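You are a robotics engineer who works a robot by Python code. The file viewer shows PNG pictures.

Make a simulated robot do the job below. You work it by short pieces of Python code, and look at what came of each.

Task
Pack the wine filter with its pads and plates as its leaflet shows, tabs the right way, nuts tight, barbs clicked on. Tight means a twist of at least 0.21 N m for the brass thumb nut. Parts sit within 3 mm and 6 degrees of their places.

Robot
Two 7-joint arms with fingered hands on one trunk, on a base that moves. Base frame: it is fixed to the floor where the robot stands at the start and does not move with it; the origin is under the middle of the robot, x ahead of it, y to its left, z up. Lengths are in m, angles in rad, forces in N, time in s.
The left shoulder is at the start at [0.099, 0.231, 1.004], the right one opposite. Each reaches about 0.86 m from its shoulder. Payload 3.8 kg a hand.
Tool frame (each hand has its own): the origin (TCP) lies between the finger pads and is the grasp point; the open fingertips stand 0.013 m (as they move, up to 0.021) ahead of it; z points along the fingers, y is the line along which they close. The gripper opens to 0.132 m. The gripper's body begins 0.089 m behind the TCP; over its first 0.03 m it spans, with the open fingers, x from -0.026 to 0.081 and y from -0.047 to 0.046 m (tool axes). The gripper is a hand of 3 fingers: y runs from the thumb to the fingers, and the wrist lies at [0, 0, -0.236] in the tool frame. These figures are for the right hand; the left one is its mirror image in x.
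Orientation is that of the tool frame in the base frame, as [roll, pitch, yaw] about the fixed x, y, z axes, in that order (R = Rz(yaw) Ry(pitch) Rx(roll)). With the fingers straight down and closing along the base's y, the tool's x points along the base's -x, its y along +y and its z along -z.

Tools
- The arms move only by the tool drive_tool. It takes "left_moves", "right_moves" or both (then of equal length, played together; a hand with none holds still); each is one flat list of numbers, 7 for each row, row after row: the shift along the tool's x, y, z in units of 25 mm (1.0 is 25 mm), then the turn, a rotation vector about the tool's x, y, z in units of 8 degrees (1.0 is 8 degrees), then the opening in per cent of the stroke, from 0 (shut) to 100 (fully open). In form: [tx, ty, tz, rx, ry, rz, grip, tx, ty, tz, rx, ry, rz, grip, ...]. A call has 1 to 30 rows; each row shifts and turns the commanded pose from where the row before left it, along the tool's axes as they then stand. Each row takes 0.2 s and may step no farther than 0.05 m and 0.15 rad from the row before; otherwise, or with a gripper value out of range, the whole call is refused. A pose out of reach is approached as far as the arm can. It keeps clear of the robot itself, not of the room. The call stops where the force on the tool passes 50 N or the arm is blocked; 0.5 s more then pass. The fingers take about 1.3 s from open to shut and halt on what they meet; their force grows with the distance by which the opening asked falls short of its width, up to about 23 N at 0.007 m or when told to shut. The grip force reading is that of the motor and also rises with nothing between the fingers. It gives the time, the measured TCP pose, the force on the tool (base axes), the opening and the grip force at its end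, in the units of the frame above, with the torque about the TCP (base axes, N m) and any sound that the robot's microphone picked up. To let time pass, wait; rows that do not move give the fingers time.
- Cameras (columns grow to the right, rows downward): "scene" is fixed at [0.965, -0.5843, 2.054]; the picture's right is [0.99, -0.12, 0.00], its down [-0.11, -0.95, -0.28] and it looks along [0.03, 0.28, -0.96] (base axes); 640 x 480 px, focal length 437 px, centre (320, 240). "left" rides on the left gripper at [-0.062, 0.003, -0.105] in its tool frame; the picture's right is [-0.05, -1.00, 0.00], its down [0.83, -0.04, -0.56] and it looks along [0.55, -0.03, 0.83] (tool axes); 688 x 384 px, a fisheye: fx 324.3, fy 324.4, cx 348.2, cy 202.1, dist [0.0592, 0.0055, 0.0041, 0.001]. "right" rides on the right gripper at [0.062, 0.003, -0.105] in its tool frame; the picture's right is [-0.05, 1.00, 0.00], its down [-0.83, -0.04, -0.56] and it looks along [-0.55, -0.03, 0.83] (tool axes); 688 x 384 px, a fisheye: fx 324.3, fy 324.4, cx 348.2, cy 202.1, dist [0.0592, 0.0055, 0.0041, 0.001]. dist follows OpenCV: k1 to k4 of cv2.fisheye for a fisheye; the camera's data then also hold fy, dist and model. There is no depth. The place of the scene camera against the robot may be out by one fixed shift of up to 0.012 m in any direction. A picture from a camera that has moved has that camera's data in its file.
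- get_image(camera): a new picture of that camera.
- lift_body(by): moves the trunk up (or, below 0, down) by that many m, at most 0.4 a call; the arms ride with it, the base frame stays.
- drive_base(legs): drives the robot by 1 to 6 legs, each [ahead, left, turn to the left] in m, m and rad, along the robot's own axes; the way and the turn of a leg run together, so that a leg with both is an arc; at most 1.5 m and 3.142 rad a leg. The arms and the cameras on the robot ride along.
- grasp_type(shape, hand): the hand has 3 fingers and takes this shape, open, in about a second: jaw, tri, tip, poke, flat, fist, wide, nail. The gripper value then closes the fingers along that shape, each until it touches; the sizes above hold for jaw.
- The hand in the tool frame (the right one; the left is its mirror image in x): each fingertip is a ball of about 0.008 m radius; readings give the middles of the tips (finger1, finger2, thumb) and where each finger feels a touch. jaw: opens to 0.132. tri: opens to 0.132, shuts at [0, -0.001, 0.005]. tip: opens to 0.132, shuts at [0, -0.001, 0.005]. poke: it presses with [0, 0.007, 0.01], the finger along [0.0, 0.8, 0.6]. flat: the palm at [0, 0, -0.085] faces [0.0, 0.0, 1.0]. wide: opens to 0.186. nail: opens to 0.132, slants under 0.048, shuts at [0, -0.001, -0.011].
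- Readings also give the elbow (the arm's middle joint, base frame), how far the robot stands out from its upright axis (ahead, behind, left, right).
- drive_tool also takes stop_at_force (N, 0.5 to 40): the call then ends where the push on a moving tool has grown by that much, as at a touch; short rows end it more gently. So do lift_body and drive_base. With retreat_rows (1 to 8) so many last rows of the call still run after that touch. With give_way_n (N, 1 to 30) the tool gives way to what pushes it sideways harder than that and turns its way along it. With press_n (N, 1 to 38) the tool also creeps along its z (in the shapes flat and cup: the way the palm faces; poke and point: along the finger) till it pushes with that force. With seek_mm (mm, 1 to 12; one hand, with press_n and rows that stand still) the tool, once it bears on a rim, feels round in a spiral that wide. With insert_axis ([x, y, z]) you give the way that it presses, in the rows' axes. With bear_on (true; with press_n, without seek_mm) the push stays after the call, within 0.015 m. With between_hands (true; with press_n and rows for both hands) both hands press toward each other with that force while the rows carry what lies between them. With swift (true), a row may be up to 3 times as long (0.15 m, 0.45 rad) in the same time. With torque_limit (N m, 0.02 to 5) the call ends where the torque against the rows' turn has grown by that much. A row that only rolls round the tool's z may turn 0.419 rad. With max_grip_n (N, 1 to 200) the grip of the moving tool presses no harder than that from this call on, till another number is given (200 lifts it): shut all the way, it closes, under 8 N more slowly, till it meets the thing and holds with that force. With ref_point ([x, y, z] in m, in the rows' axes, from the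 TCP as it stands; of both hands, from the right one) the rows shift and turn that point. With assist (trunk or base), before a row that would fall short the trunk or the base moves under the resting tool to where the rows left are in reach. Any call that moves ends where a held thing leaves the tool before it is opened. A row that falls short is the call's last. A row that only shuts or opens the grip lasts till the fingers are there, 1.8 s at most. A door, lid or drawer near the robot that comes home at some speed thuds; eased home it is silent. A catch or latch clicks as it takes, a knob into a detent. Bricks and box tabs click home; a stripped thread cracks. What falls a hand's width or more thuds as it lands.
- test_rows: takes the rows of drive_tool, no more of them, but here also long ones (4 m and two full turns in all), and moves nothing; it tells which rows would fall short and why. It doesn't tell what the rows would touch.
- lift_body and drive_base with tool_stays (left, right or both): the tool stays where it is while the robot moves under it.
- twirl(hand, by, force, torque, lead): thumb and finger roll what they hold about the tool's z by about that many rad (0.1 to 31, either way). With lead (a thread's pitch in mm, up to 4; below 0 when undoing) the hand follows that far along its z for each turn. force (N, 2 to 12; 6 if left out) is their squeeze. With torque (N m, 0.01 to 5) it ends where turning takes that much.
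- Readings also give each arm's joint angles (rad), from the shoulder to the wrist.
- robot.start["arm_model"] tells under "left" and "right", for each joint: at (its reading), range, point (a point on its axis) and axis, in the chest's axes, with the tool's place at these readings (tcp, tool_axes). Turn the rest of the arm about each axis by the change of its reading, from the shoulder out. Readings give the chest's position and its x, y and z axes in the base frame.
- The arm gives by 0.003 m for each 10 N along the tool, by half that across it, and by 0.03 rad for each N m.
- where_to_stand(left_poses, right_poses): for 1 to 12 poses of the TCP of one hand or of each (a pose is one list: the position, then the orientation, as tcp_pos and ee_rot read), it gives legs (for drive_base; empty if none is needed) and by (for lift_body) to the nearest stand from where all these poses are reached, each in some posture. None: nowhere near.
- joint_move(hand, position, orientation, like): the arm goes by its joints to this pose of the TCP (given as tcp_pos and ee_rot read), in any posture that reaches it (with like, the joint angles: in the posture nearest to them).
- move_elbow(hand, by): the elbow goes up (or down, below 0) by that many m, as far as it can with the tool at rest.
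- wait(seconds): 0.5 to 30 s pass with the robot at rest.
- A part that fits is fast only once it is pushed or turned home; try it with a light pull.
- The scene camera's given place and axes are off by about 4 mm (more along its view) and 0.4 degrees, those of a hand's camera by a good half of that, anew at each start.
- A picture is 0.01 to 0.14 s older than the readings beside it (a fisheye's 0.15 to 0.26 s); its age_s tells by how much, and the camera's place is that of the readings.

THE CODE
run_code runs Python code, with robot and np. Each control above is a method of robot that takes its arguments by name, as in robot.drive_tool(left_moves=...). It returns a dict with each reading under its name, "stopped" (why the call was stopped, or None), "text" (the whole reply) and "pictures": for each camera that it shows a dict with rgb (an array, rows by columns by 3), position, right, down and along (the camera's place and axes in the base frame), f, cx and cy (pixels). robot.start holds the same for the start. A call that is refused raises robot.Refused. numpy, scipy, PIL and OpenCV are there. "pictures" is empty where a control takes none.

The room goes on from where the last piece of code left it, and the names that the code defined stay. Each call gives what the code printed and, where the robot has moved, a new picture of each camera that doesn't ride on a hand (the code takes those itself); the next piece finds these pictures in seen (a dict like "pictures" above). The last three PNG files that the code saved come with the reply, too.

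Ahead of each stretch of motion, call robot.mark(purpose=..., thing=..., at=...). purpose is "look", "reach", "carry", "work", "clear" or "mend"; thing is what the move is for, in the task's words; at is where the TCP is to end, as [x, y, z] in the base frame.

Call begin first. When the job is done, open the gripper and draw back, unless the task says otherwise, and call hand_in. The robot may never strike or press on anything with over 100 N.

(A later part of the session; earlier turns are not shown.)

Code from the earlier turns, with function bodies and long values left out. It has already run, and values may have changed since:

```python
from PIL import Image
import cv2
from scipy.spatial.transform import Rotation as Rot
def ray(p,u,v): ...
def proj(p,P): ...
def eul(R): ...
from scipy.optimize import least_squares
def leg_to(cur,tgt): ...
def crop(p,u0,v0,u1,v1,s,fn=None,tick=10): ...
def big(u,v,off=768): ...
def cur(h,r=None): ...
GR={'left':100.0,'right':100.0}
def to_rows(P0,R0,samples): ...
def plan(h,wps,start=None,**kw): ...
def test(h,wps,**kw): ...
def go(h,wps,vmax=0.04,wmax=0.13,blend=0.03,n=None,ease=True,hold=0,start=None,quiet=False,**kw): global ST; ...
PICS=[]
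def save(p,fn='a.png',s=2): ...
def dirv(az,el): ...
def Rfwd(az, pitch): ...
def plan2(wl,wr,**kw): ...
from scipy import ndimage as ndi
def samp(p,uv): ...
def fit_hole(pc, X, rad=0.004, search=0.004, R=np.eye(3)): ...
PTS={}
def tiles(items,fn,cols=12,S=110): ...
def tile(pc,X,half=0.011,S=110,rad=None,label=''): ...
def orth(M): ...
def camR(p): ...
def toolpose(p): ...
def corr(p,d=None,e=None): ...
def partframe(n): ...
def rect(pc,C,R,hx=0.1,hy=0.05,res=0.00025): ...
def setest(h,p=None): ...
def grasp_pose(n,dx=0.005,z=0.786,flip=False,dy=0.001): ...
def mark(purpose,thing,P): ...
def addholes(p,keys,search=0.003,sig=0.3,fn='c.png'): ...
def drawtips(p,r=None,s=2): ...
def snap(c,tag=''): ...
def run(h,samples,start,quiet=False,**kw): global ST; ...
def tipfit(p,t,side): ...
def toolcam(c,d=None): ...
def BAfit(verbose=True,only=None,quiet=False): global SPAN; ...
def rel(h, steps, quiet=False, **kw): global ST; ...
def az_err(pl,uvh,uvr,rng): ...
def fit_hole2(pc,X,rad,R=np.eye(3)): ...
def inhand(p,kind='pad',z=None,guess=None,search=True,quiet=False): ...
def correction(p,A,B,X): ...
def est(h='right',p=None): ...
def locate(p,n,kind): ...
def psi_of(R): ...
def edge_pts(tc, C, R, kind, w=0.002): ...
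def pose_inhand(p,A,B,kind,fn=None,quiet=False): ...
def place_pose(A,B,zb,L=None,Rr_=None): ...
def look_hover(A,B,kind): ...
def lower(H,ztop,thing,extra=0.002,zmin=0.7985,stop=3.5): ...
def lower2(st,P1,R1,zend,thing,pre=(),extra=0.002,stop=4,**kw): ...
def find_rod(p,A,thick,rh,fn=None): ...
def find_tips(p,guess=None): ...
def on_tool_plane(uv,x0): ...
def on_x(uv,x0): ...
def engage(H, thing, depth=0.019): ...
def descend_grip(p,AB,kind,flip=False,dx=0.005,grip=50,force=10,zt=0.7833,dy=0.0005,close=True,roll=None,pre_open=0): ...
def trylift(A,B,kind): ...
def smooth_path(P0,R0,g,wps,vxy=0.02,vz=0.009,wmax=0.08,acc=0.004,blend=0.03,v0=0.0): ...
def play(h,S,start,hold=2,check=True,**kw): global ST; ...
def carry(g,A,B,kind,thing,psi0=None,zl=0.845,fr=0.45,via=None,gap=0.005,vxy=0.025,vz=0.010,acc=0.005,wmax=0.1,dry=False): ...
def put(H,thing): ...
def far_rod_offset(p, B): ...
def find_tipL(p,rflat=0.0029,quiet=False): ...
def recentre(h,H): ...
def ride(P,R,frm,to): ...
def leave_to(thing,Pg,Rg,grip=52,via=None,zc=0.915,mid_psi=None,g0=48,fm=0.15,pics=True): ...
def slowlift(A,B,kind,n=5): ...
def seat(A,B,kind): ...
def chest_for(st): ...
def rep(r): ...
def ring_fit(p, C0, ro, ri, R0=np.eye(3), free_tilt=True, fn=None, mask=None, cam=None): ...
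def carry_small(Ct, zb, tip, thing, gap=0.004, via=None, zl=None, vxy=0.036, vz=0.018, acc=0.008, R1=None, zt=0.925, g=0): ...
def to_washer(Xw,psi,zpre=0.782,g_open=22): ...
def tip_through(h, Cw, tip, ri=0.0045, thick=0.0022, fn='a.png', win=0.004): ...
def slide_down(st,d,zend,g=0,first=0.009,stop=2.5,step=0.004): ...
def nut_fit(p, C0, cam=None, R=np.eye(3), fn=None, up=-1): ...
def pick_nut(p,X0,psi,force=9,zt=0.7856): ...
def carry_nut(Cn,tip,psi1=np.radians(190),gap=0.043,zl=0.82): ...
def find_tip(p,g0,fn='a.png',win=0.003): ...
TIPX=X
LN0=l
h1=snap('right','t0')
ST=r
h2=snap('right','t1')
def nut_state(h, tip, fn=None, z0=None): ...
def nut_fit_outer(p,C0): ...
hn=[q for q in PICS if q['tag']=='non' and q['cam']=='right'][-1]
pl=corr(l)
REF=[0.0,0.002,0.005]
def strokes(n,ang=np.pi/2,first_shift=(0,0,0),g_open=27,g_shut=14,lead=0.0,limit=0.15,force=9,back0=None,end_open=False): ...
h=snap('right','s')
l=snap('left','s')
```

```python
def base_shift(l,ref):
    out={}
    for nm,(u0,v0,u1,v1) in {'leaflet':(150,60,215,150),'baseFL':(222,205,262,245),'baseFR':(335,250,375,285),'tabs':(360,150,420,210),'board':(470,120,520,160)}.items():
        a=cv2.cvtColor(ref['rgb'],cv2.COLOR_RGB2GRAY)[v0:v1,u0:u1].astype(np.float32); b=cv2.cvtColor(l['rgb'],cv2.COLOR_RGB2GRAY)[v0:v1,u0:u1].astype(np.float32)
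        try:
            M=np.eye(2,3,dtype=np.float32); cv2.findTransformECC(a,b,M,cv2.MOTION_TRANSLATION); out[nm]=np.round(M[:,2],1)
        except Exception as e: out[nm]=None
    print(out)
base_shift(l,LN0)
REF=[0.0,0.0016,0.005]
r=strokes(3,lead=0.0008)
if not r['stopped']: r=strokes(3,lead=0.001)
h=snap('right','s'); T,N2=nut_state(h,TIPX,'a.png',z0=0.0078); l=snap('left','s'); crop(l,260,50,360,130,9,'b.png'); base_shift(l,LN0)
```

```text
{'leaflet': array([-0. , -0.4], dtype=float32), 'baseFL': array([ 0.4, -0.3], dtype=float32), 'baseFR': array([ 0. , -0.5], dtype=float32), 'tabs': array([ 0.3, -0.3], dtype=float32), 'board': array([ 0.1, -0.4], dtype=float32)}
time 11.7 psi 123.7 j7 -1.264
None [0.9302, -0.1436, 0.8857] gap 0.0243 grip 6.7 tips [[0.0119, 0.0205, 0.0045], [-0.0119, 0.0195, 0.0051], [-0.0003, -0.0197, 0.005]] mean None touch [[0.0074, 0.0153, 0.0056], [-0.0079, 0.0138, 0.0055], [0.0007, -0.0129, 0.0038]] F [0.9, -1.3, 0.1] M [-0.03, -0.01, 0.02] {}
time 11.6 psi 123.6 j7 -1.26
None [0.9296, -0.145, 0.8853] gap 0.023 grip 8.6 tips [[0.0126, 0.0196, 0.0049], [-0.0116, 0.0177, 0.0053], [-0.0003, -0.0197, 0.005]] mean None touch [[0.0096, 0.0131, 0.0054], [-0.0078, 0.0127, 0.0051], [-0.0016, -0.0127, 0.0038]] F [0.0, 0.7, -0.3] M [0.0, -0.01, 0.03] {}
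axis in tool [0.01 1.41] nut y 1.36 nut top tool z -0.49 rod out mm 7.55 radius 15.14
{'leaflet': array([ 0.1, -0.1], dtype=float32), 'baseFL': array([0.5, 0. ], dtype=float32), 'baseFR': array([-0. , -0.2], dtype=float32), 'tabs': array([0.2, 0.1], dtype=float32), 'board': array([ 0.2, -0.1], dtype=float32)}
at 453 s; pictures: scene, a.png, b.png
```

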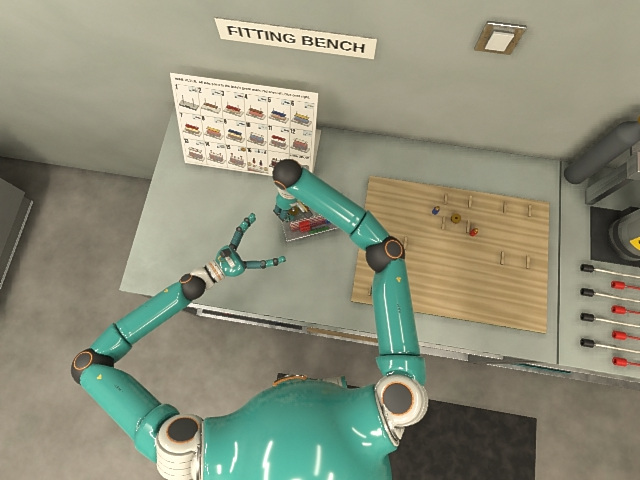

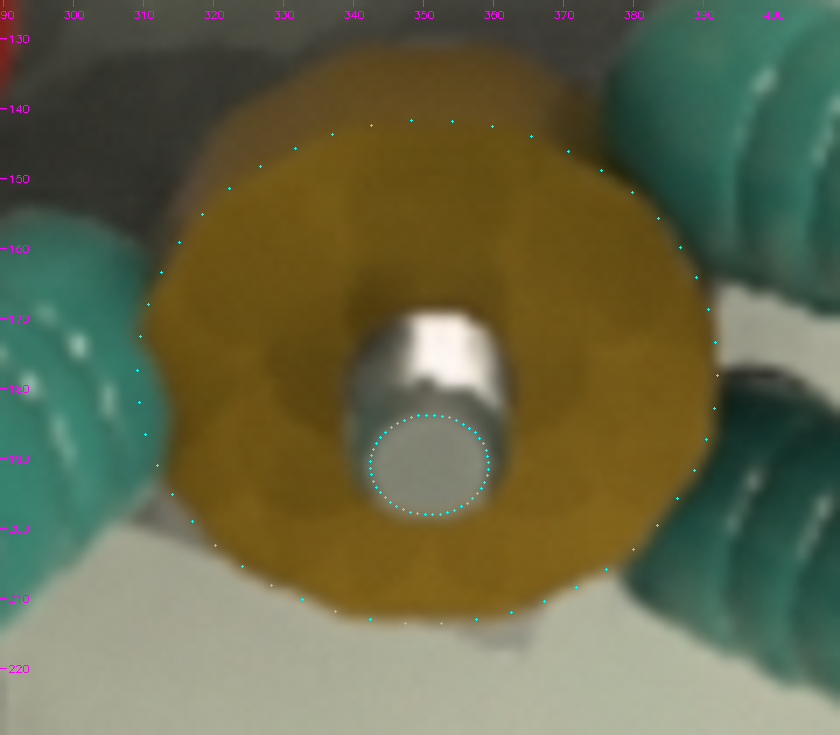

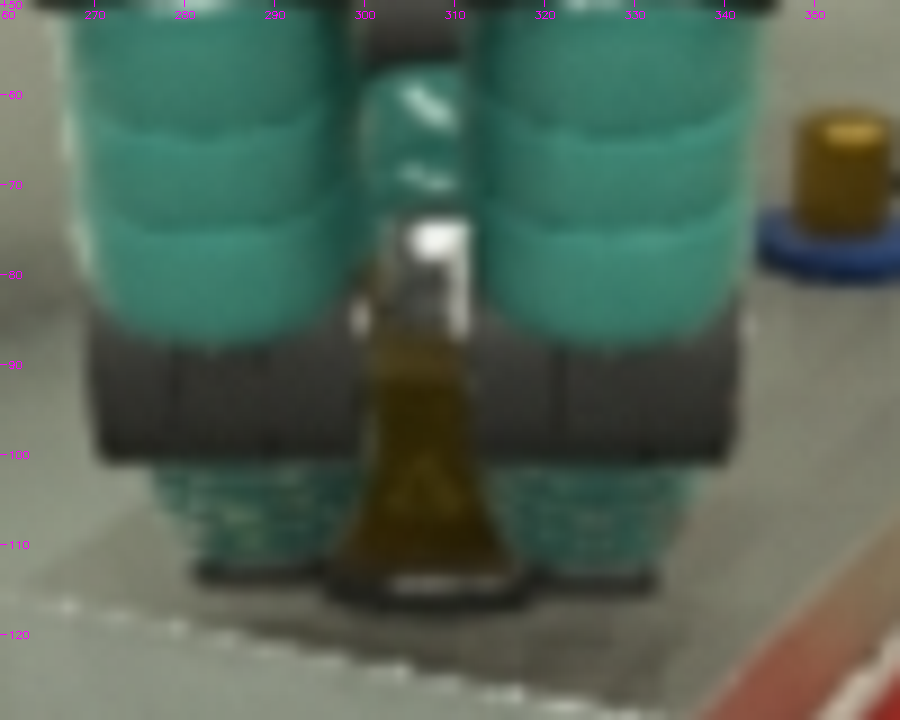

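```python
r=strokes(3,lead=0.0008,force=6,limit=0.12)
h=snap('right','s'); T,N2=nut_state(h,TIPX,'a.png',z0=0.0085); l=snap('left','s'); crop(l,260,50,360,130,9,'b.png')
```

```text
time 11.7 psi 123.6 j7 -1.258
None [0.9291, -0.1446, 0.882] gap 0.0239 grip 5.5 tips [[0.0126, 0.0196, 0.0049], [-0.0114, 0.0188, 0.0045], [0.0009, -0.0198, 0.0026]] mean None touch [[0.0082, 0.0139, 0.0052], [-0.0091, 0.0131, 0.0051], [0.0002, -0.0129, 0.0033]] F [-0.1, 0.8, 0.3] M [0.01, -0.01, 0.01] {}
axis in tool [-0.14  1.32] nut y 1.36 nut top tool z -1.84 rod out mm 8.56 radius 15.09
at 465 s; pictures: scene, a.png, b.png
```

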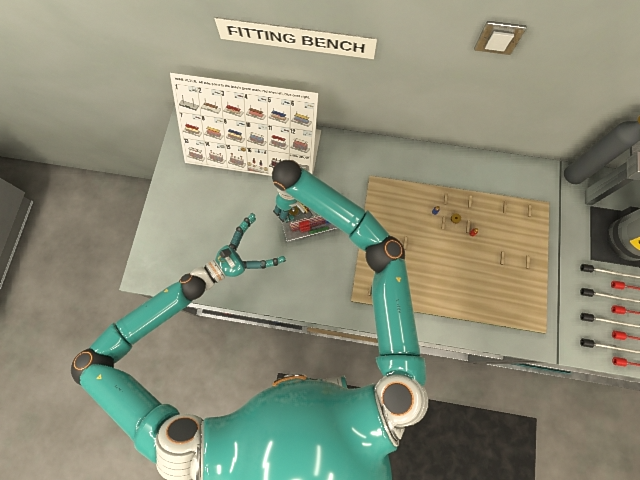

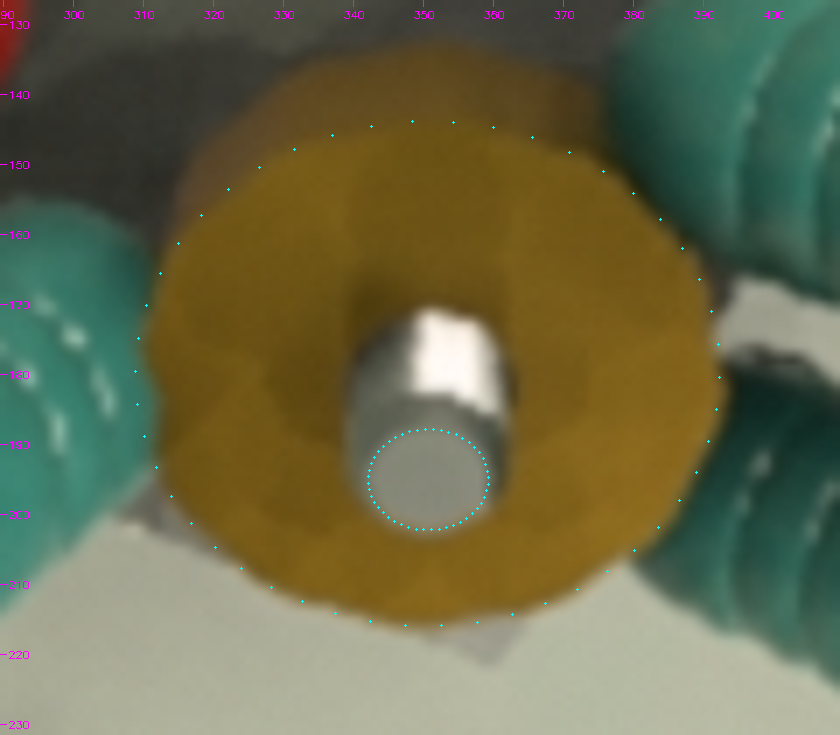

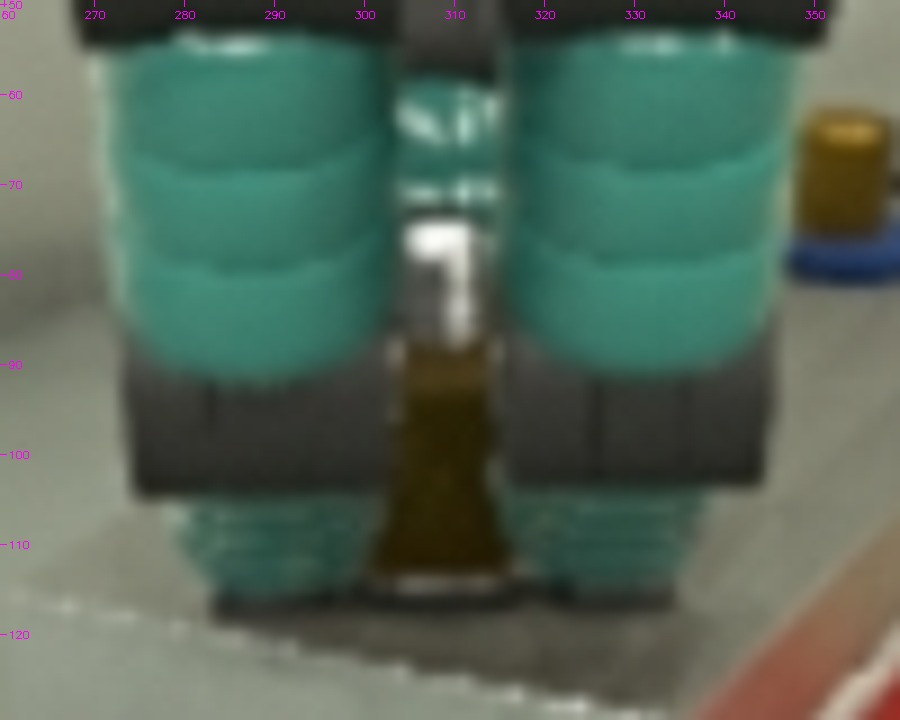

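```python
r=strokes(3,lead=0.0003,force=6,limit=0.12,first_shift=(0,0,-0.002))
h=snap('right','s'); T,N2=nut_state(h,TIPX,'a.png',z0=0.0095); l=snap('left','s'); crop(l,260,50,360,130,9,'b.png')
```

```text
Traceback (most recent call last):
  File "code157", line 1, in <module>
    r=strokes(3,lead=0.0003,force=6,limit=0.12,first_shift=(0,0,-0.002))
  File "code153", line 12, in strokes
    r=rel('right',rows,ref_point=REF,torque_limit=limit,max_grip_n=force,quiet=True)
  File "code32", line 10, in rel
    r=robot.drive_tool(**{h+'_moves':[float(x) for x in rows]},**kw); ST=r; GR[h]=float(rows[-1])
Refused: row 2 steps farther than a row can; nothing moved
at 465 s; pictures: scene
```

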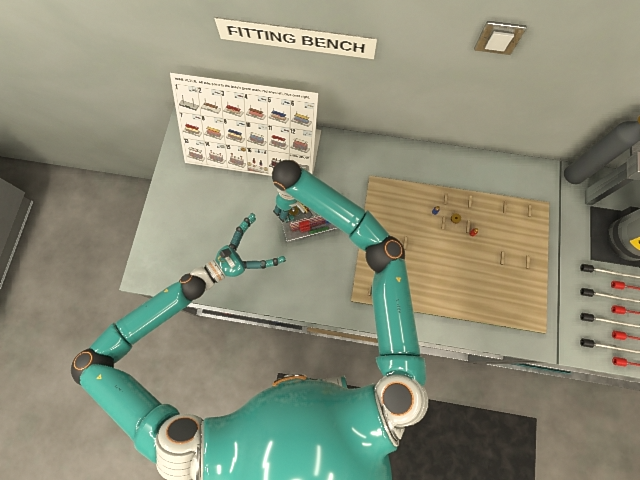

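```python
def strokes(n,ang=np.pi/2,first_shift=(0,0,0),g_open=27,g_shut=14,lead=0.0,limit=0.15,force=9,back0=None):
    rows=[]; k=4
    for i in range(n):
        b=ang if (i>0 or back0 is None) else back0
        if i>0 or GR['right']<20: rows.append((0,0,0,0,0,0,g_open))
        if b>0.01:
            for j in range(k):
                sh=Rot.from_euler('z',b*j/k).as_matrix()@np.array(first_shift)/k*(i==0); rows.append((*sh,0,0,-b/k,g_open))
        rows.append((0,0,0,0,0,0,g_shut))
        rows+=[(0,0,lead*ang/k/(2*np.pi),0,0,ang/k,g_shut)]*k
    t0=ST['clock']
    r=rel('right',rows,ref_point=REF,torque_limit=limit,max_grip_n=force,quiet=True)
    print('time',round(r['clock']-t0,1),'psi',round(np.degrees(psi_of(cur('right')[1]))%360,1),'j7',r['right_joint angles'][6]); rep(r); return r
r=strokes(3,lead=0.0003,force=6,limit=0.12,first_shift=(0,0,-0.002))
h=snap('right','s'); T,N2=nut_state(h,TIPX,'a.png',z0=0.0095); l=snap('left','s'); crop(l,260,50,360,130,9,'b.png')
```

```text
time 11.3 psi 124.0 j7 -1.26
None [0.9298, -0.1451, 0.8863] gap 0.0228 grip 4.6 tips [[0.0126, 0.0196, 0.0049], [-0.0114, 0.0188, 0.0045], [-0.0005, -0.0195, 0.0043]] mean None touch [[0.0084, 0.0143, 0.0054], [-0.0084, 0.0144, 0.0054], [0.0008, -0.013, 0.0038]] F [0.0, -1.0, 0.5] M [-0.05, 0.01, 0.06] {}
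axis in tool [-0.91  1.47] nut y 1.53 nut top tool z 2.47 rod out mm 9.18 radius 15.15
at 476 s; pictures: scene, a.png, b.png
```

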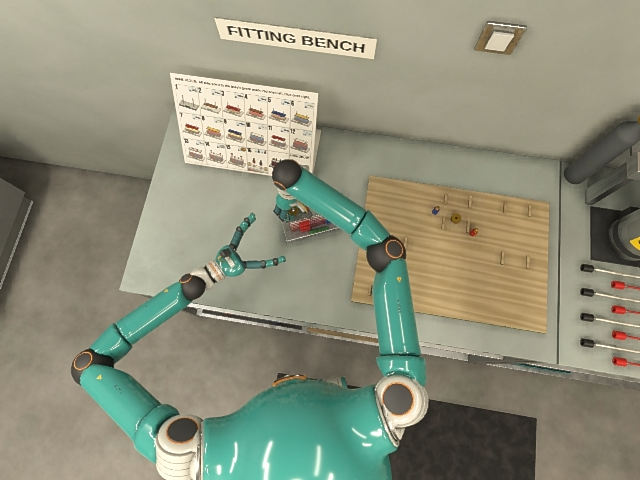

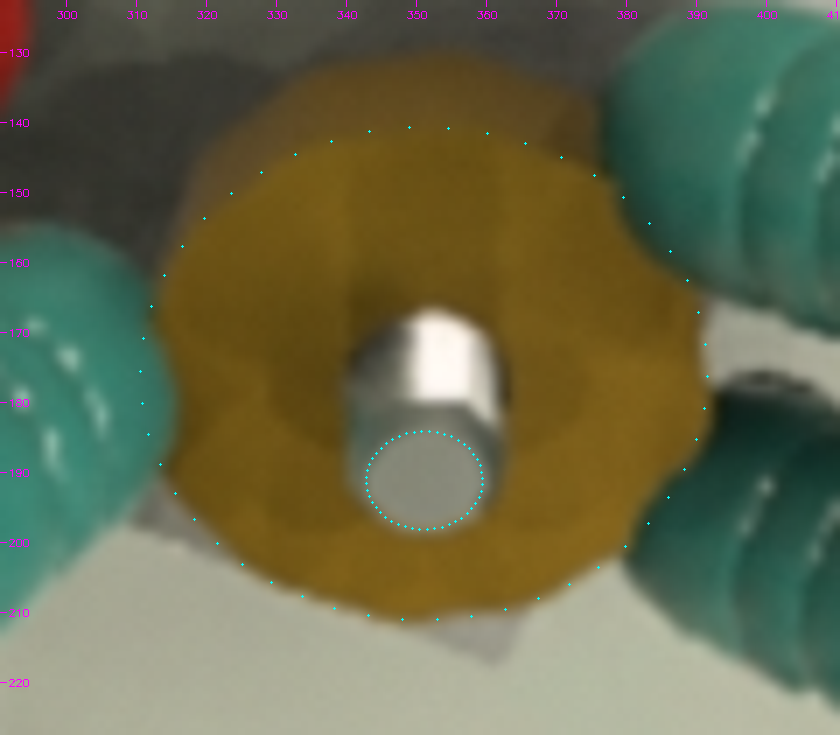

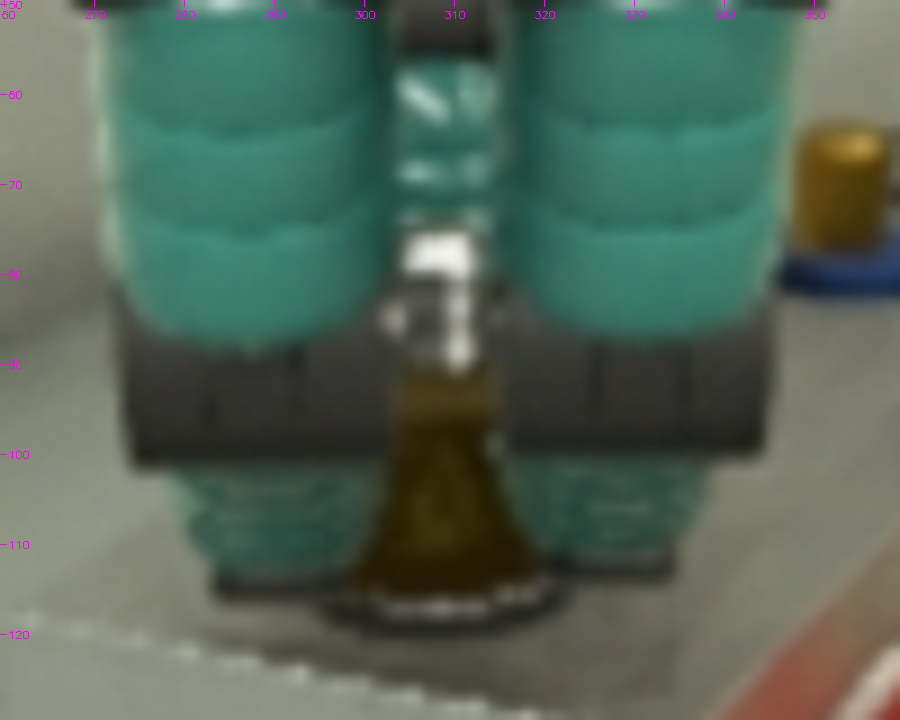

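```python
def mz(n=1.0):
    global ST
    r=robot.wait(seconds=0.5); ST=r; return r['right_moment']
def regrip(back,shift=(0,0,0),force=12,g_open=27,g_shut=8):
    k=max(int(np.ceil(back/0.4)),1); rows=[(0,0,0,0,0,0,g_open)] if GR['right']<20 else []
    for j in range(k): rows.append((*(Rot.from_euler('z',back*j/k).as_matrix()@np.array(shift)/k),0,0,-back/k,g_open))
    rows+=[(0,0,0,0,0,0,g_shut),(0,0,0,0,0,0,g_shut)]
    r=rel('right',rows,ref_point=REF,max_grip_n=force,quiet=True); return r
def turn(ang,step,limit,g_shut=8):
    n=int(np.ceil(ang/step)); ps=psi_of(cur('right')[1])
    r=rel('right',[(0,0,0,0,0,ang/n,g_shut)]*n,ref_point=REF,torque_limit=limit,quiet=True)
    print('turned',round(float((ps-psi_of(cur('right')[1])+np.pi)%(2*np.pi)-np.pi),3),'psi',round(np.degrees(psi_of(cur('right')[1]))%360,1)); rep(r); return r
r=regrip(np.pi/2,shift=(-0.0005,0,0.0012)); rep(r)
ha=snap('right','s'); la=snap('left','s')
r=turn(np.pi/2,0.15,0.15)
h=snap('right','s'); T,N2=nut_state(h,TIPX,'a.png',z0=0.0095); crop(la,260,60,360,140,9,'b.png')
```

```text
None [0.9283, -0.143, 0.8828] gap 0.023 grip 11.9 tips [[0.0126, 0.0196, 0.0049], [-0.0114, 0.0188, 0.0045], [0.0, -0.0196, 0.0042]] mean [-0.78, 0.21, 0.02] touch [[0.0078, 0.0145, 0.0048], [-0.0093, 0.013, 0.0052], [0.0014, -0.0125, 0.003]] F [0.9, 1.7, -0.1] M [-0.03, -0.02, 0.08] {}
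turned 0.83 psi 166.5
stopped in row 7 (right hand): the torque grew by the amount asked; the commanded pose is now the measured one [0.9287, -0.144, 0.884] gap 0.0227 grip 11.7 tips [[0.0126, 0.0196, 0.0049], [-0.0114, 0.0188, 0.0045], [0.0, -0.0196, 0.0042]] mean None touch [[0.0082, 0.0133, 0.0051], [-0.0075, 0.0139, 0.0054], [0.0015, -0.0125, 0.0044]] F [0.7, -0.1, 0.1] M [-0.02, -0.01, 0.08] {}
axis in tool [0.13 1.71] nut y 1.81 nut top tool z -0.81 rod out mm 9.29 radius 15.21
at 483 s; pictures: scene, a.png, b.png
```

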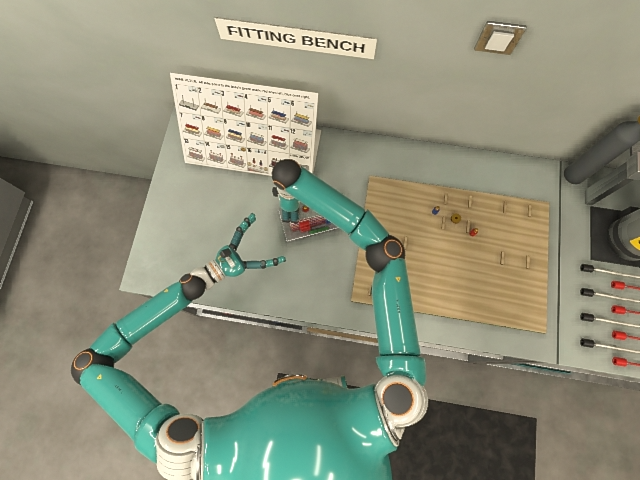

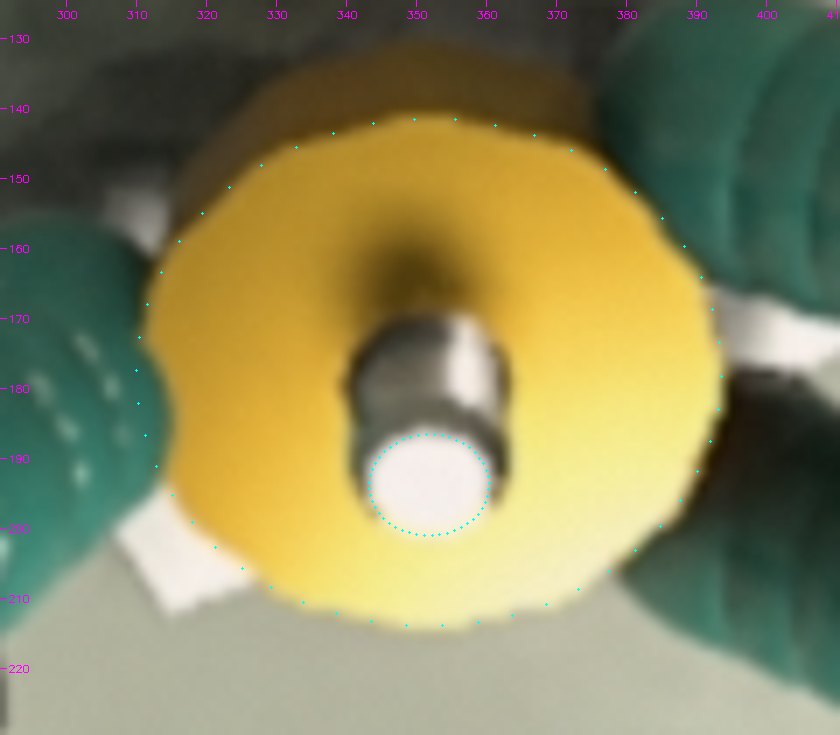

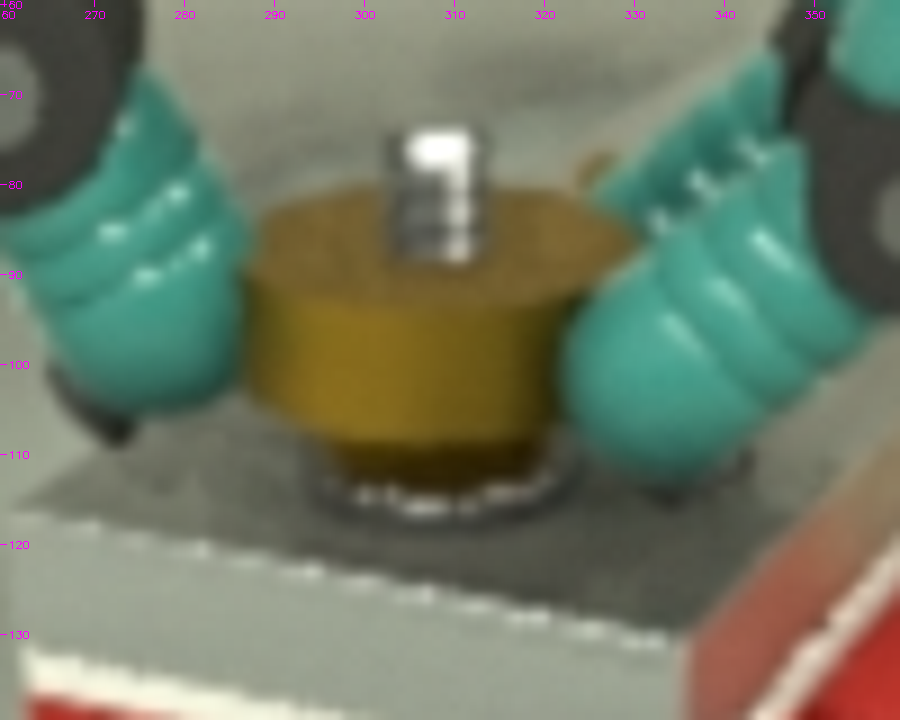

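```python
def nut_phase(p,C):
    tc=toolcam('right'); tc['rgb']=p['rgb']; rgb=p['rgb'].astype(float); teal=ndi.binary_dilation((rgb[...,1]>rgb[...,0]*1.35+5),iterations=3)
    A=[];Rr=[]; tt=np.arange(-0.001,0.001,0.00002)
    for a in np.linspace(0,2*np.pi,240,endpoint=False):
        d=np.array([np.cos(a),np.sin(a),0]); uv=proj(tc,C+np.outer(0.0152+tt,d))
        if teal[uv[:,1].round().astype(int),uv[:,0].round().astype(int)].any(): continue
        s=ndi.gaussian_filter1d(samp(tc,uv),8,axis=0); g=np.linalg.norm(np.gradient(s,axis=0),axis=1); j=g[5:-5].argmax()+5
        if g[j]>0.1 and 5<j<len(g)-6: A.append(a); Rr.append(tt[j])
    A=np.array(A); M=np.stack([np.ones_like(A),np.cos(A),np.sin(A),np.cos(2*A),np.cos(12*A),np.sin(12*A)],1); x=np.linalg.lstsq(M,np.array(Rr),rcond=None)[0]
    return round(np.degrees(np.arctan2(x[5],x[4]))/12,1),round(np.hypot(x[4],x[5])*1000,2)
print(nut_phase(h,N2))
def tstep(ang,step=0.08,limit=0.25,force=16):
    n=max(int(np.ceil(ang/step)),1); ps=psi_of(cur('right')[1])
    r=rel('right',[(0,0,0,0,0,ang/n,0)]*n,ref_point=REF,torque_limit=limit,max_grip_n=force,quiet=True)
    q=snap('right','t')
    print('turned',round(float((ps-psi_of(cur('right')[1])+np.pi)%(2*np.pi)-np.pi),3),'psi',round(np.degrees(psi_of(cur('right')[1]))%360,1),'M',r['right_moment'],'F',r['right_contact_force'],'grip',r['right_grasp_force'],'phase',nut_phase(q,N2),(r['stopped'] or '')[:60],[ (k,v) for k,v in r.items() if 'sound' in k or 'heard' in k]); return r
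r=tstep(0.22)
if not r['stopped'] and r['right_moment'][2]<0.24: r=tstep(0.22)
l=snap('left','s'); base_shift(l,LN0)
```

```text
(np.float64(2.9), np.float64(0.23))
turned 0.215 psi 154.2 M [-0.03, 0.03, 0.22] F [0.9, -0.1, -1.2] grip 16.2 phase (np.float64(-0.0), np.float64(0.2))  []
turned 0.22 psi 141.6 M [0.02, -0.02, 0.08] F [0.5, -0.6, -0.6] grip 15.9 phase (np.float64(-2.6), np.float64(0.2))  []
{'leaflet': array([-0.1, -0.1], dtype=float32), 'baseFL': array([-0.1, -0. ], dtype=float32), 'baseFR': array([0., 0.], dtype=float32), 'tabs': array([0.2, 0.1], dtype=float32), 'board': array([ 0.1, -0.1], dtype=float32)}
at 484 s; pictures: scene
```

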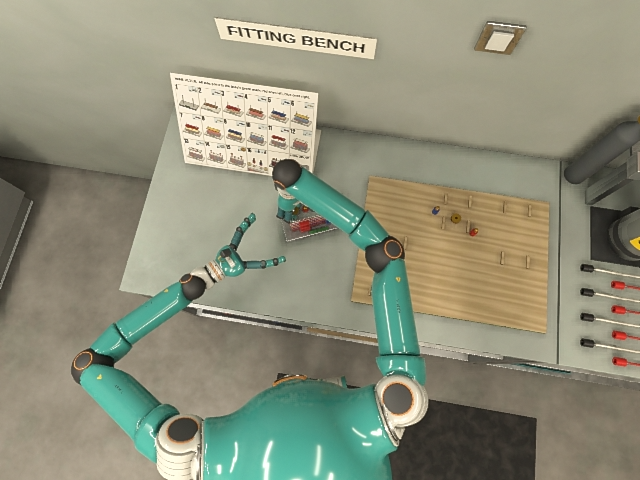

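```python
print(ST['text'])
ts=[q for q in PICS if q['tag']=='t'][-2:]
Image.fromarray(np.hstack([crop(q,280,110,430,240,4) for q in [h]+ts])).save('a.png')
q=snap('right','t2'); print(nut_phase(q,N2)); T_,N_=nut_state(q,TIPX,None,z0=0.0095)
crop(l,240,50,400,190,6,'b.png')
```

```text
clock: 484.4
left_tcp_pos: [0.8448, -0.2239, 0.8882]
left_ee_rot: [3.112, 1.48, -2.668]
left_contact_force: [-0.1, 0.1, 0.4]
left_moment: [-0.02, -0.01, -0.01]
left_finger_gap: 0.1319
left_grasp_force: 0.1
left_shape: jaw
left_fingertips: [[-0.012, 0.074, 0.0046], [0.0121, 0.0732, 0.005], [-0.0006, -0.0751, 0.0037]]
left_joint angles: [1.271, 1.134, -1.026, 1.941, 0.264, 0.07, 2.513]
left_elbow: [0.4051, -0.5162, 0.9601]
right_tcp_pos: [0.9309, -0.1447, 0.8828]
right_ee_rot: [3.138, 0.001, -0.671]
right_contact_force: [0.5, -0.6, -0.6]
right_moment: [0.02, -0.02, 0.08]
right_finger_gap: 0.0218
right_grasp_force: 15.9
right_shape: tip
right_fingertips: [[0.012, 0.0182, 0.0049], [-0.0114, 0.0188, 0.0044], [0.0, -0.0196, 0.0042]]
right_touch: [[0.0076, 0.0147, 0.0055], [-0.0074, 0.0146, 0.0052], [-0.001, -0.0126, 0.0045]]
right_joint angles: [1.902, 0.627, -0.93, 1.08, 1.344, -1.826, -1.578]
right_elbow: [1.1381, -0.3472, 1.0503]
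right joints allow a turn about the tool's z of: [4.538, -1.396]
trunk travel left (down, up): [-0.362, 0.119]
robot x, y, heading: [0.8919, -0.7766, 1.642]
stands out: [0.683, 0.28, 0.533, 0.355]
chest position: [0.8887, -0.7338, 1.0618]
chest axes: [[-0.0625, 0.881, -0.469], [-0.9975, -0.0706, 0.0002], [-0.0329, 0.4679, 0.8832]]
(np.float64(-2.5), np.float64(0.21))
axis in tool [0.09 1.93] nut y 1.96 nut top tool z -0.98 rod out mm 9.35 radius 15.1
at 484 s; pictures: a.png, b.png
```

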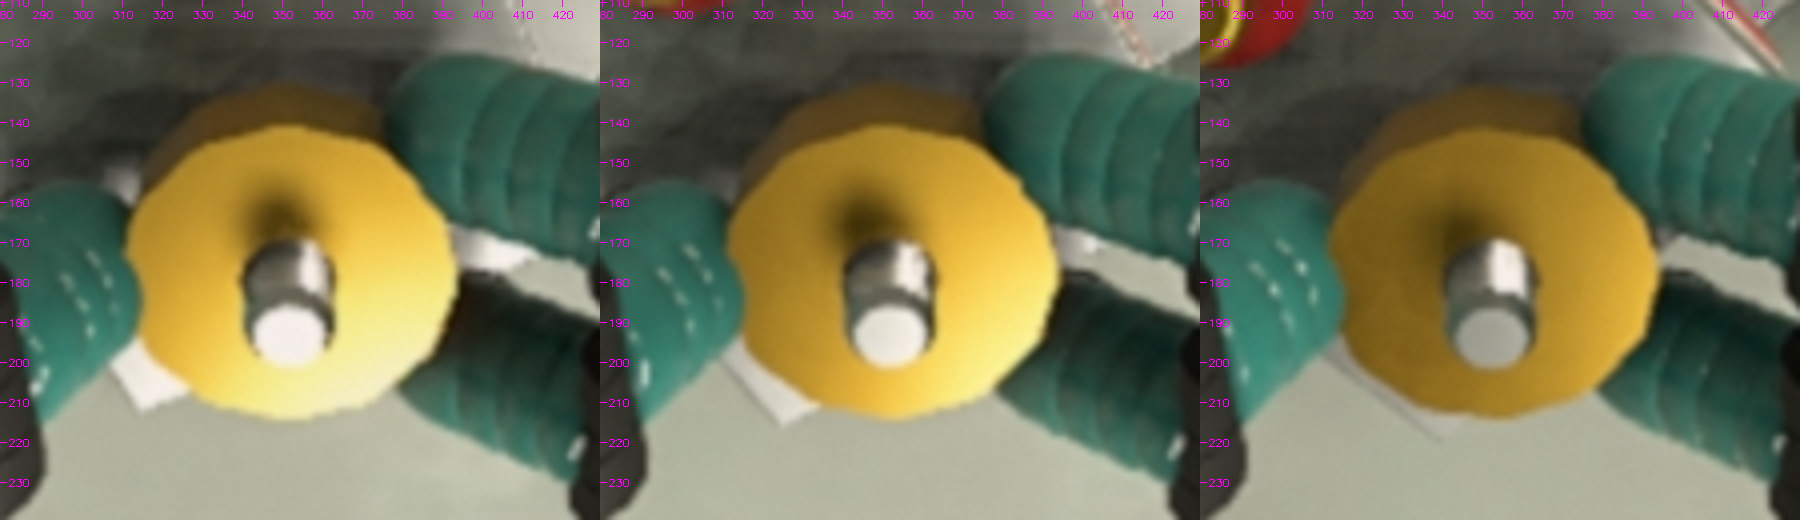

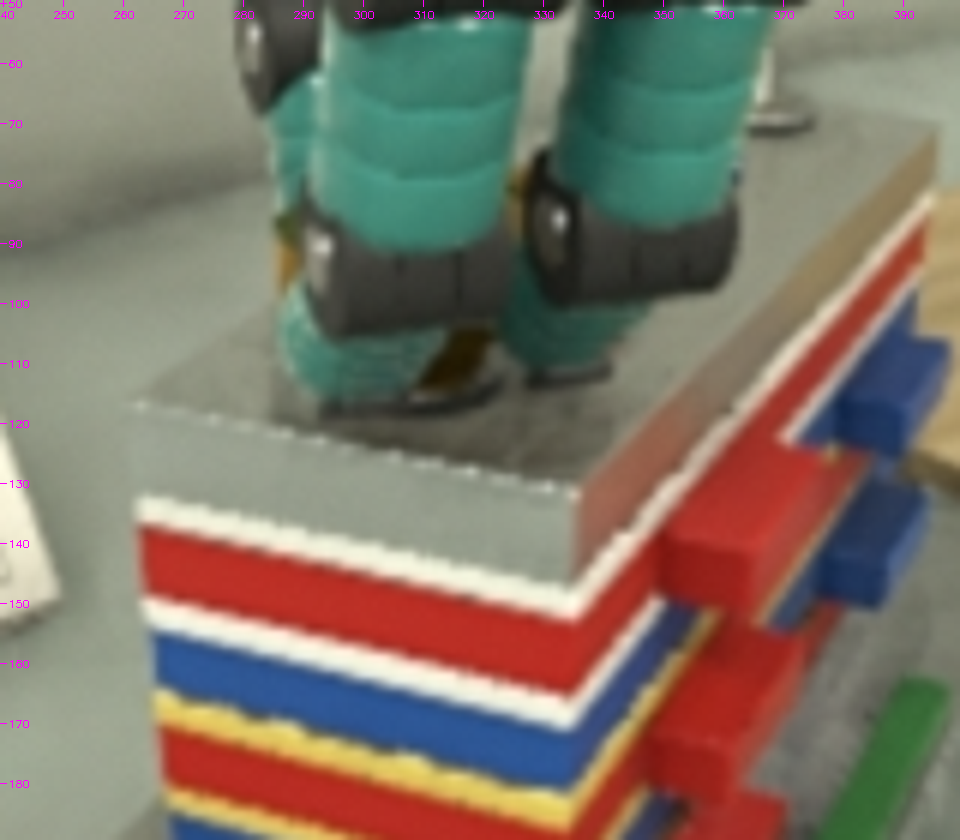

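```python
r=robot.wait(seconds=0.5); ST=r; print(r['right_moment'],[ (k,v) for k,v in r.items() if 'mean' in k])
m0=r['right_moment'][2]
r=tstep(0.28,step=0.047,limit=float(np.clip(0.28-(m0+0.08)/2,0.15,0.25)))
print(r['text'][-300:])
```

```text
[-0.02, -0.03, 0.06] [('left_mean force', [0.22, 0.0, 0.15]), ('right_mean force', [1.9, -1.69, 0.09])]
turned 0.281 psi 125.2 M [-0.01, -0.01, 0.14] F [3.1, -3.0, 0.2] grip 15.2 phase (np.float64(10.2), np.float64(0.06))  []
the tool's z of: [4.363, -1.745]
trunk travel left (down, up): [-0.362, 0.119]
robot x, y, heading: [0.8919, -0.7766, 1.643]
stands out: [0.681, 0.28, 0.533, 0.354]
chest position: [0.8887, -0.7338, 1.0618]
chest axes: [[-0.0627, 0.881, -0.469], [-0.9975, -0.0708, 0.0003], [-0.0329, 0.4678, 0.8832]]
at 487 s; pictures: scene
```

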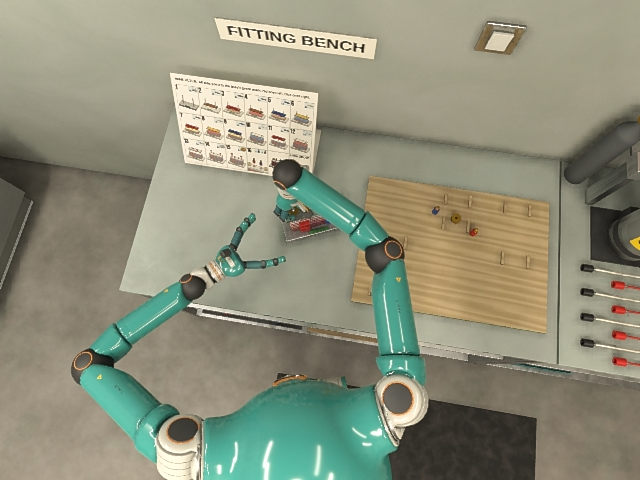

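```python
q=snap('right','t3'); T_,N_=nut_state(q,TIPX,None,z0=0.0095); print(nut_phase(q,N_))
def nut_top(p,C,s=14):
    tc=toolcam('right'); tc['rgb']=p['rgb']; g=np.arange(-0.021,0.021,0.001/s); GY,GX=np.meshgrid(g,-g)
    X=np.stack([C[0]+GX,C[1]+GY,np.full_like(GX,C[2])],-1); im=np.clip(samp(tc,proj(tc,X))*1.4,0,255).astype(np.uint8).copy(); c=len(g)//2
    for a in range(0,360,30):
        d=np.array([np.sin(np.radians(a)),-np.cos(np.radians(a))]); cv2.line(im,tuple((c+d*16.5*s).astype(int).tolist()),tuple((c+d*18*s).astype(int).tolist()),(255,0,255),1)
    return im
ts=[x for x in PICS if x['tag']=='t']
ims=[nut_top(x,N_) for x in (ha,h,ts[-3],ts[-2],q)]
Image.fromarray(np.vstack([np.hstack(ims[:3]),np.hstack(ims[3:]+[ims[0]*0])])).save('a.png')
for x in (ha,h,ts[-3],ts[-2],q): print(nut_phase(x,nut_state(x,TIPX,None,z0=0.0095)[1]))
```

```text
axis in tool [-0.81  1.51] nut y 1.44 nut top tool z -1.0 rod out mm 9.34 radius 15.07
(np.float64(12.4), np.float64(0.2))
axis in tool [0.2  1.63] nut y 1.66 nut top tool z -1.73 rod out mm 8.77 radius 15.13
(np.float64(6.5), np.float64(0.22))
axis in tool [0.13 1.71] nut y 1.81 nut top tool z -0.81 rod out mm 9.29 radius 15.21
(np.float64(2.9), np.float64(0.23))
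axis in tool [0.02 1.77] nut y 1.91 nut top tool z -0.49 rod out mm 9.43 radius 15.22
(np.float64(0.1), np.float64(0.21))
axis in tool [0.14 1.93] nut y 1.92 nut top tool z -1.05 rod out mm 9.28 radius 15.08
(np.float64(-2.4), np.float64(0.19))
axis in tool [-0.81  1.51] nut y 1.44 nut top tool z -1.0 rod out mm 9.34 radius 15.07
(np.float64(12.4), np.float64(0.2))
at 487 s; pictures: a.png
```

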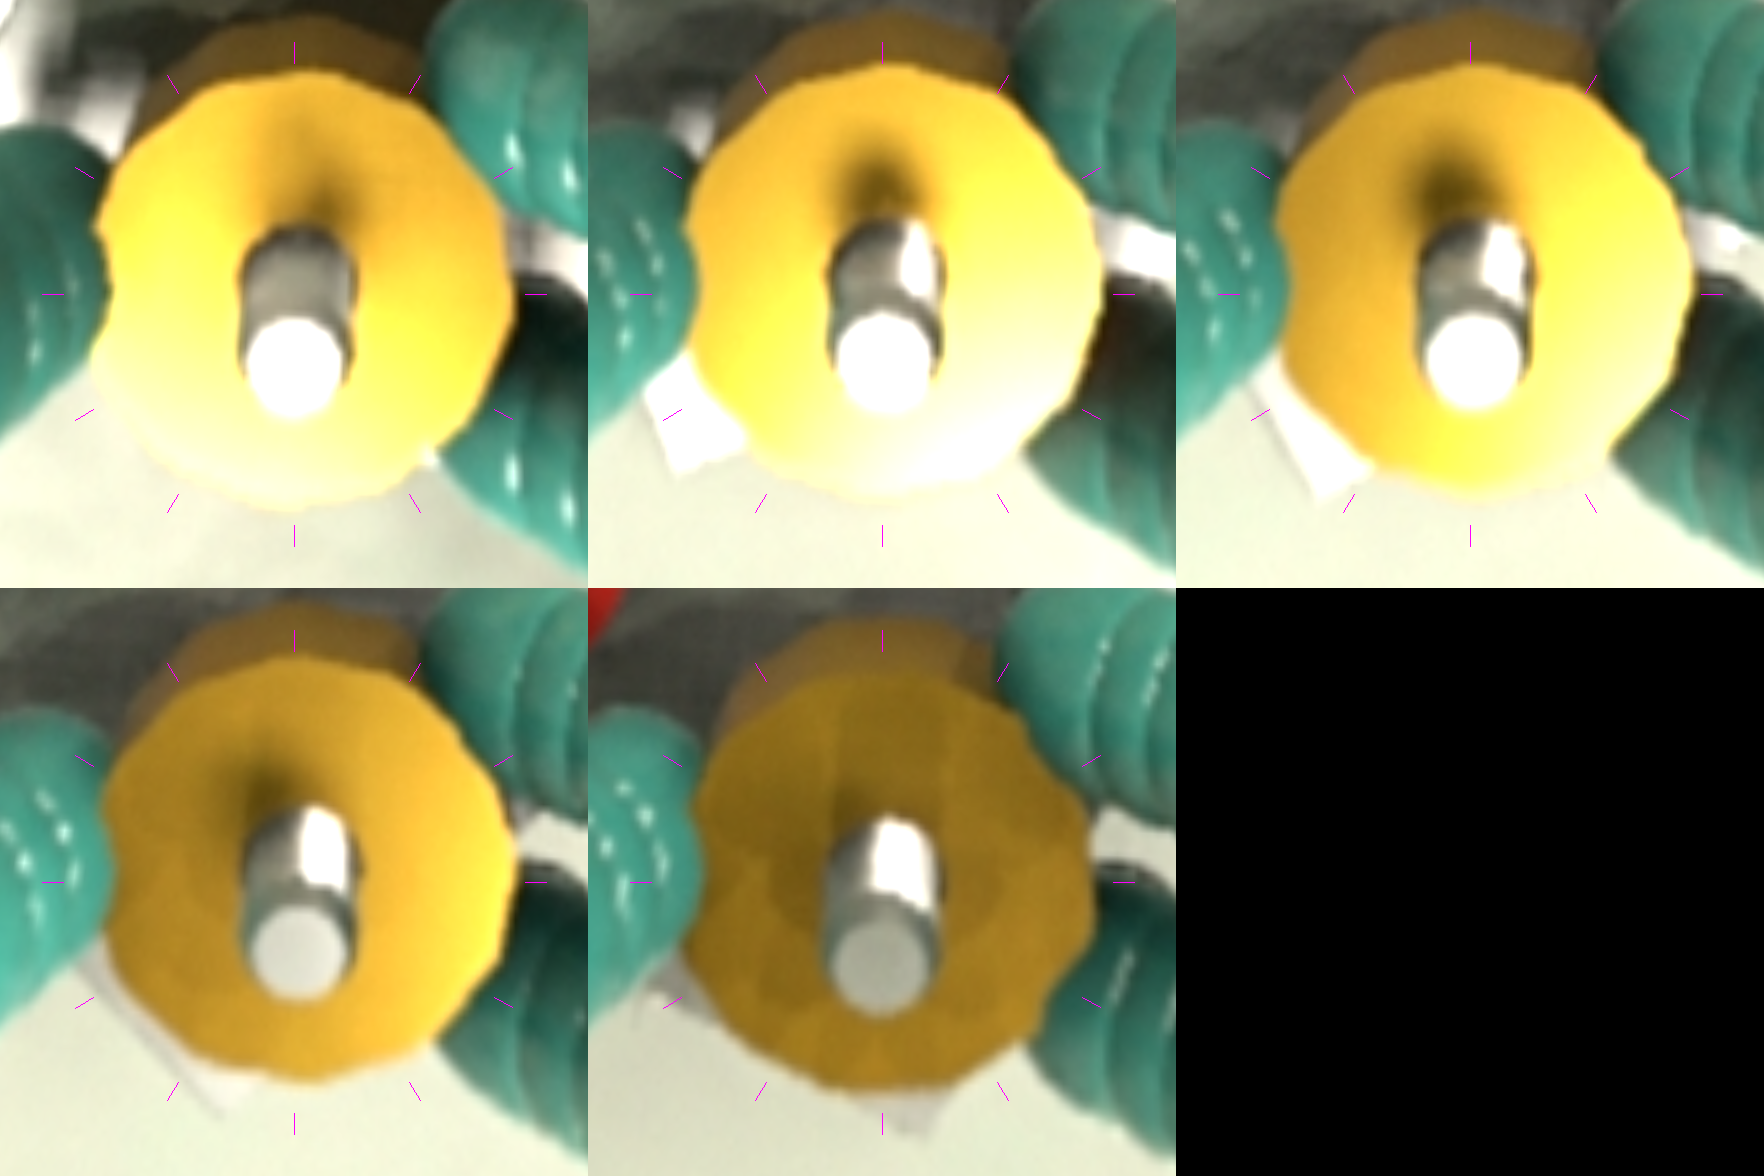

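```python
def phase_now(tip,z0=0.0095):
    q=snap('right','ph'); T_,N_=nut_state(q,tip,None,z0=z0); ph=nut_phase(q,N_); ps=np.degrees(psi_of(corr(q)['TR']))%360
    print('psi',round(ps,1),'phase',ph,'nut angle in the world mod 30 (cw +)',round((ph[0]-ps)%30,1)); return q,T_,N_
r=regrip(np.radians(62),shift=(-0.0008,0,0),force=200,g_shut=0); rep(r)
if r['right_grasp_force']<19: r=rel('right',[(0,0,0,0)]*2,quiet=True); rep(r)
q0,T_,N_=phase_now(TIPX)
r=turn(0.9,0.075,0.28,g_shut=0)
q1,T_,N_=phase_now(TIPX); print(r['text'][-200:])
```

```text
None [0.9271, -0.1416, 0.8848] gap 0.0205 grip 16.8 tips [[0.0119, 0.0195, 0.0048], [-0.0123, 0.0197, 0.0054], [0.0005, -0.0183, 0.0036]] mean [0.11, -0.58, 0.07] touch [[0.0102, 0.0131, 0.0053], [-0.009, 0.0141, 0.005], [0.0, -0.0116, 0.0036]] F [0.5, 0.0, 0.1] M [0.01, 0.0, -0.06] {}
None [0.9271, -0.1415, 0.8847] gap 0.0205 grip 20.9 tips [[0.0119, 0.0195, 0.0048], [-0.0123, 0.0197, 0.0054], [0.0005, -0.0183, 0.0036]] mean [0.13, -0.2, -0.34] touch [[0.009, 0.0158, 0.0055], [-0.0094, 0.0138, 0.0051], [0.0005, -0.0123, 0.0039]] F [-0.1, 0.8, -0.2] M [-0.03, -0.02, -0.04] {}
axis in tool [0.13 2.63] nut y 2.59 nut top tool z -0.16 rod out mm 9.02 radius 15.21
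psi 187.1 phase (np.float64(13.4), np.float64(0.2)) nut angle in the world mod 30 (cw +) 6.3
turned 0.371 psi 165.9
stopped in row 6 (right hand): the torque grew by the amount asked; the commanded pose is now the measured one [0.9294, -0.1421, 0.884] gap 0.0203 grip 23.0 tips [[0.0119, 0.0195, 0.0048], [-0.0123, 0.0197, 0.0054], [0.0005, -0.0183, 0.0036]] mean None touch [[0.0097, 0.0136, 0.0052], [-0.0085, 0.0139, 0.005], [0.0003, -0.012, 0.0031]] F [0.2, 0.7, 0.7] M [0.0, 0.0, 0.2] {}
axis in tool [0.05 2.59] nut y 2.53 nut top tool z -0.47 rod out mm 9.08 radius 15.18
psi 165.9 phase (np.float64(6.9), np.float64(0.15)) nut angle in the world mod 30 (cw +) 21.0
axes: [[-0.0626, 0.8813, -0.4684], [-0.9975, -0.0708, 0.0001], [-0.0331, 0.4672, 0.8835]]
stopped in row 6 (right hand): the torque grew by the amount asked; the commanded pose is now the measured one
at 494 s; pictures: scene
```

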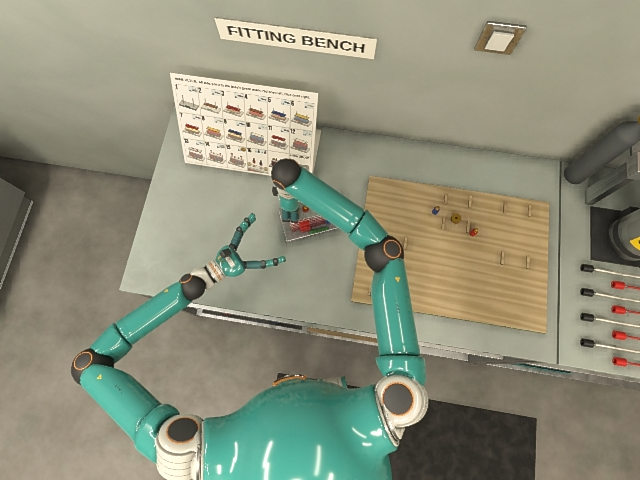

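```python
r=turn(0.62,0.078,0.14,g_shut=0)
q1,T_,N_=phase_now(TIPX); print(r['text'][-200:]); l=snap('left','s'); base_shift(l,LN0)
```

```text
turned 0.37 psi 144.7
stopped in row 7 (right hand): the torque grew by the amount asked; the commanded pose is now the measured one [0.9304, -0.1437, 0.8834] gap 0.0203 grip 22.8 tips [[0.012, 0.0176, 0.0047], [-0.0123, 0.0197, 0.0054], [0.0005, -0.0183, 0.0036]] mean None touch [[0.009, 0.0138, 0.0051], [-0.0097, 0.0142, 0.0052], [0.0006, -0.0116, 0.0047]] F [1.0, -0.2, 0.5] M [0.0, 0.02, 0.19] {}
axis in tool [0.05 2.51] nut y 2.53 nut top tool z -0.13 rod out mm 9.42 radius 15.15
psi 144.6 phase (np.float64(4.9), np.float64(0.17)) nut angle in the world mod 30 (cw +) 10.3
axes: [[-0.0627, 0.8813, -0.4684], [-0.9975, -0.0709, 0.0001], [-0.0331, 0.4672, 0.8835]]
stopped in row 7 (right hand): the torque grew by the amount asked; the commanded pose is now the measured one
{'leaflet': array([-0.1, -0. ], dtype=float32), 'baseFL': array([0. , 0.1], dtype=float32), 'baseFR': array([0.1, 0.1], dtype=float32), 'tabs': array([0.2, 0.1], dtype=float32), 'board': array([0.1, 0. ], dtype=float32)}
at 496 s; pictures: scene
```

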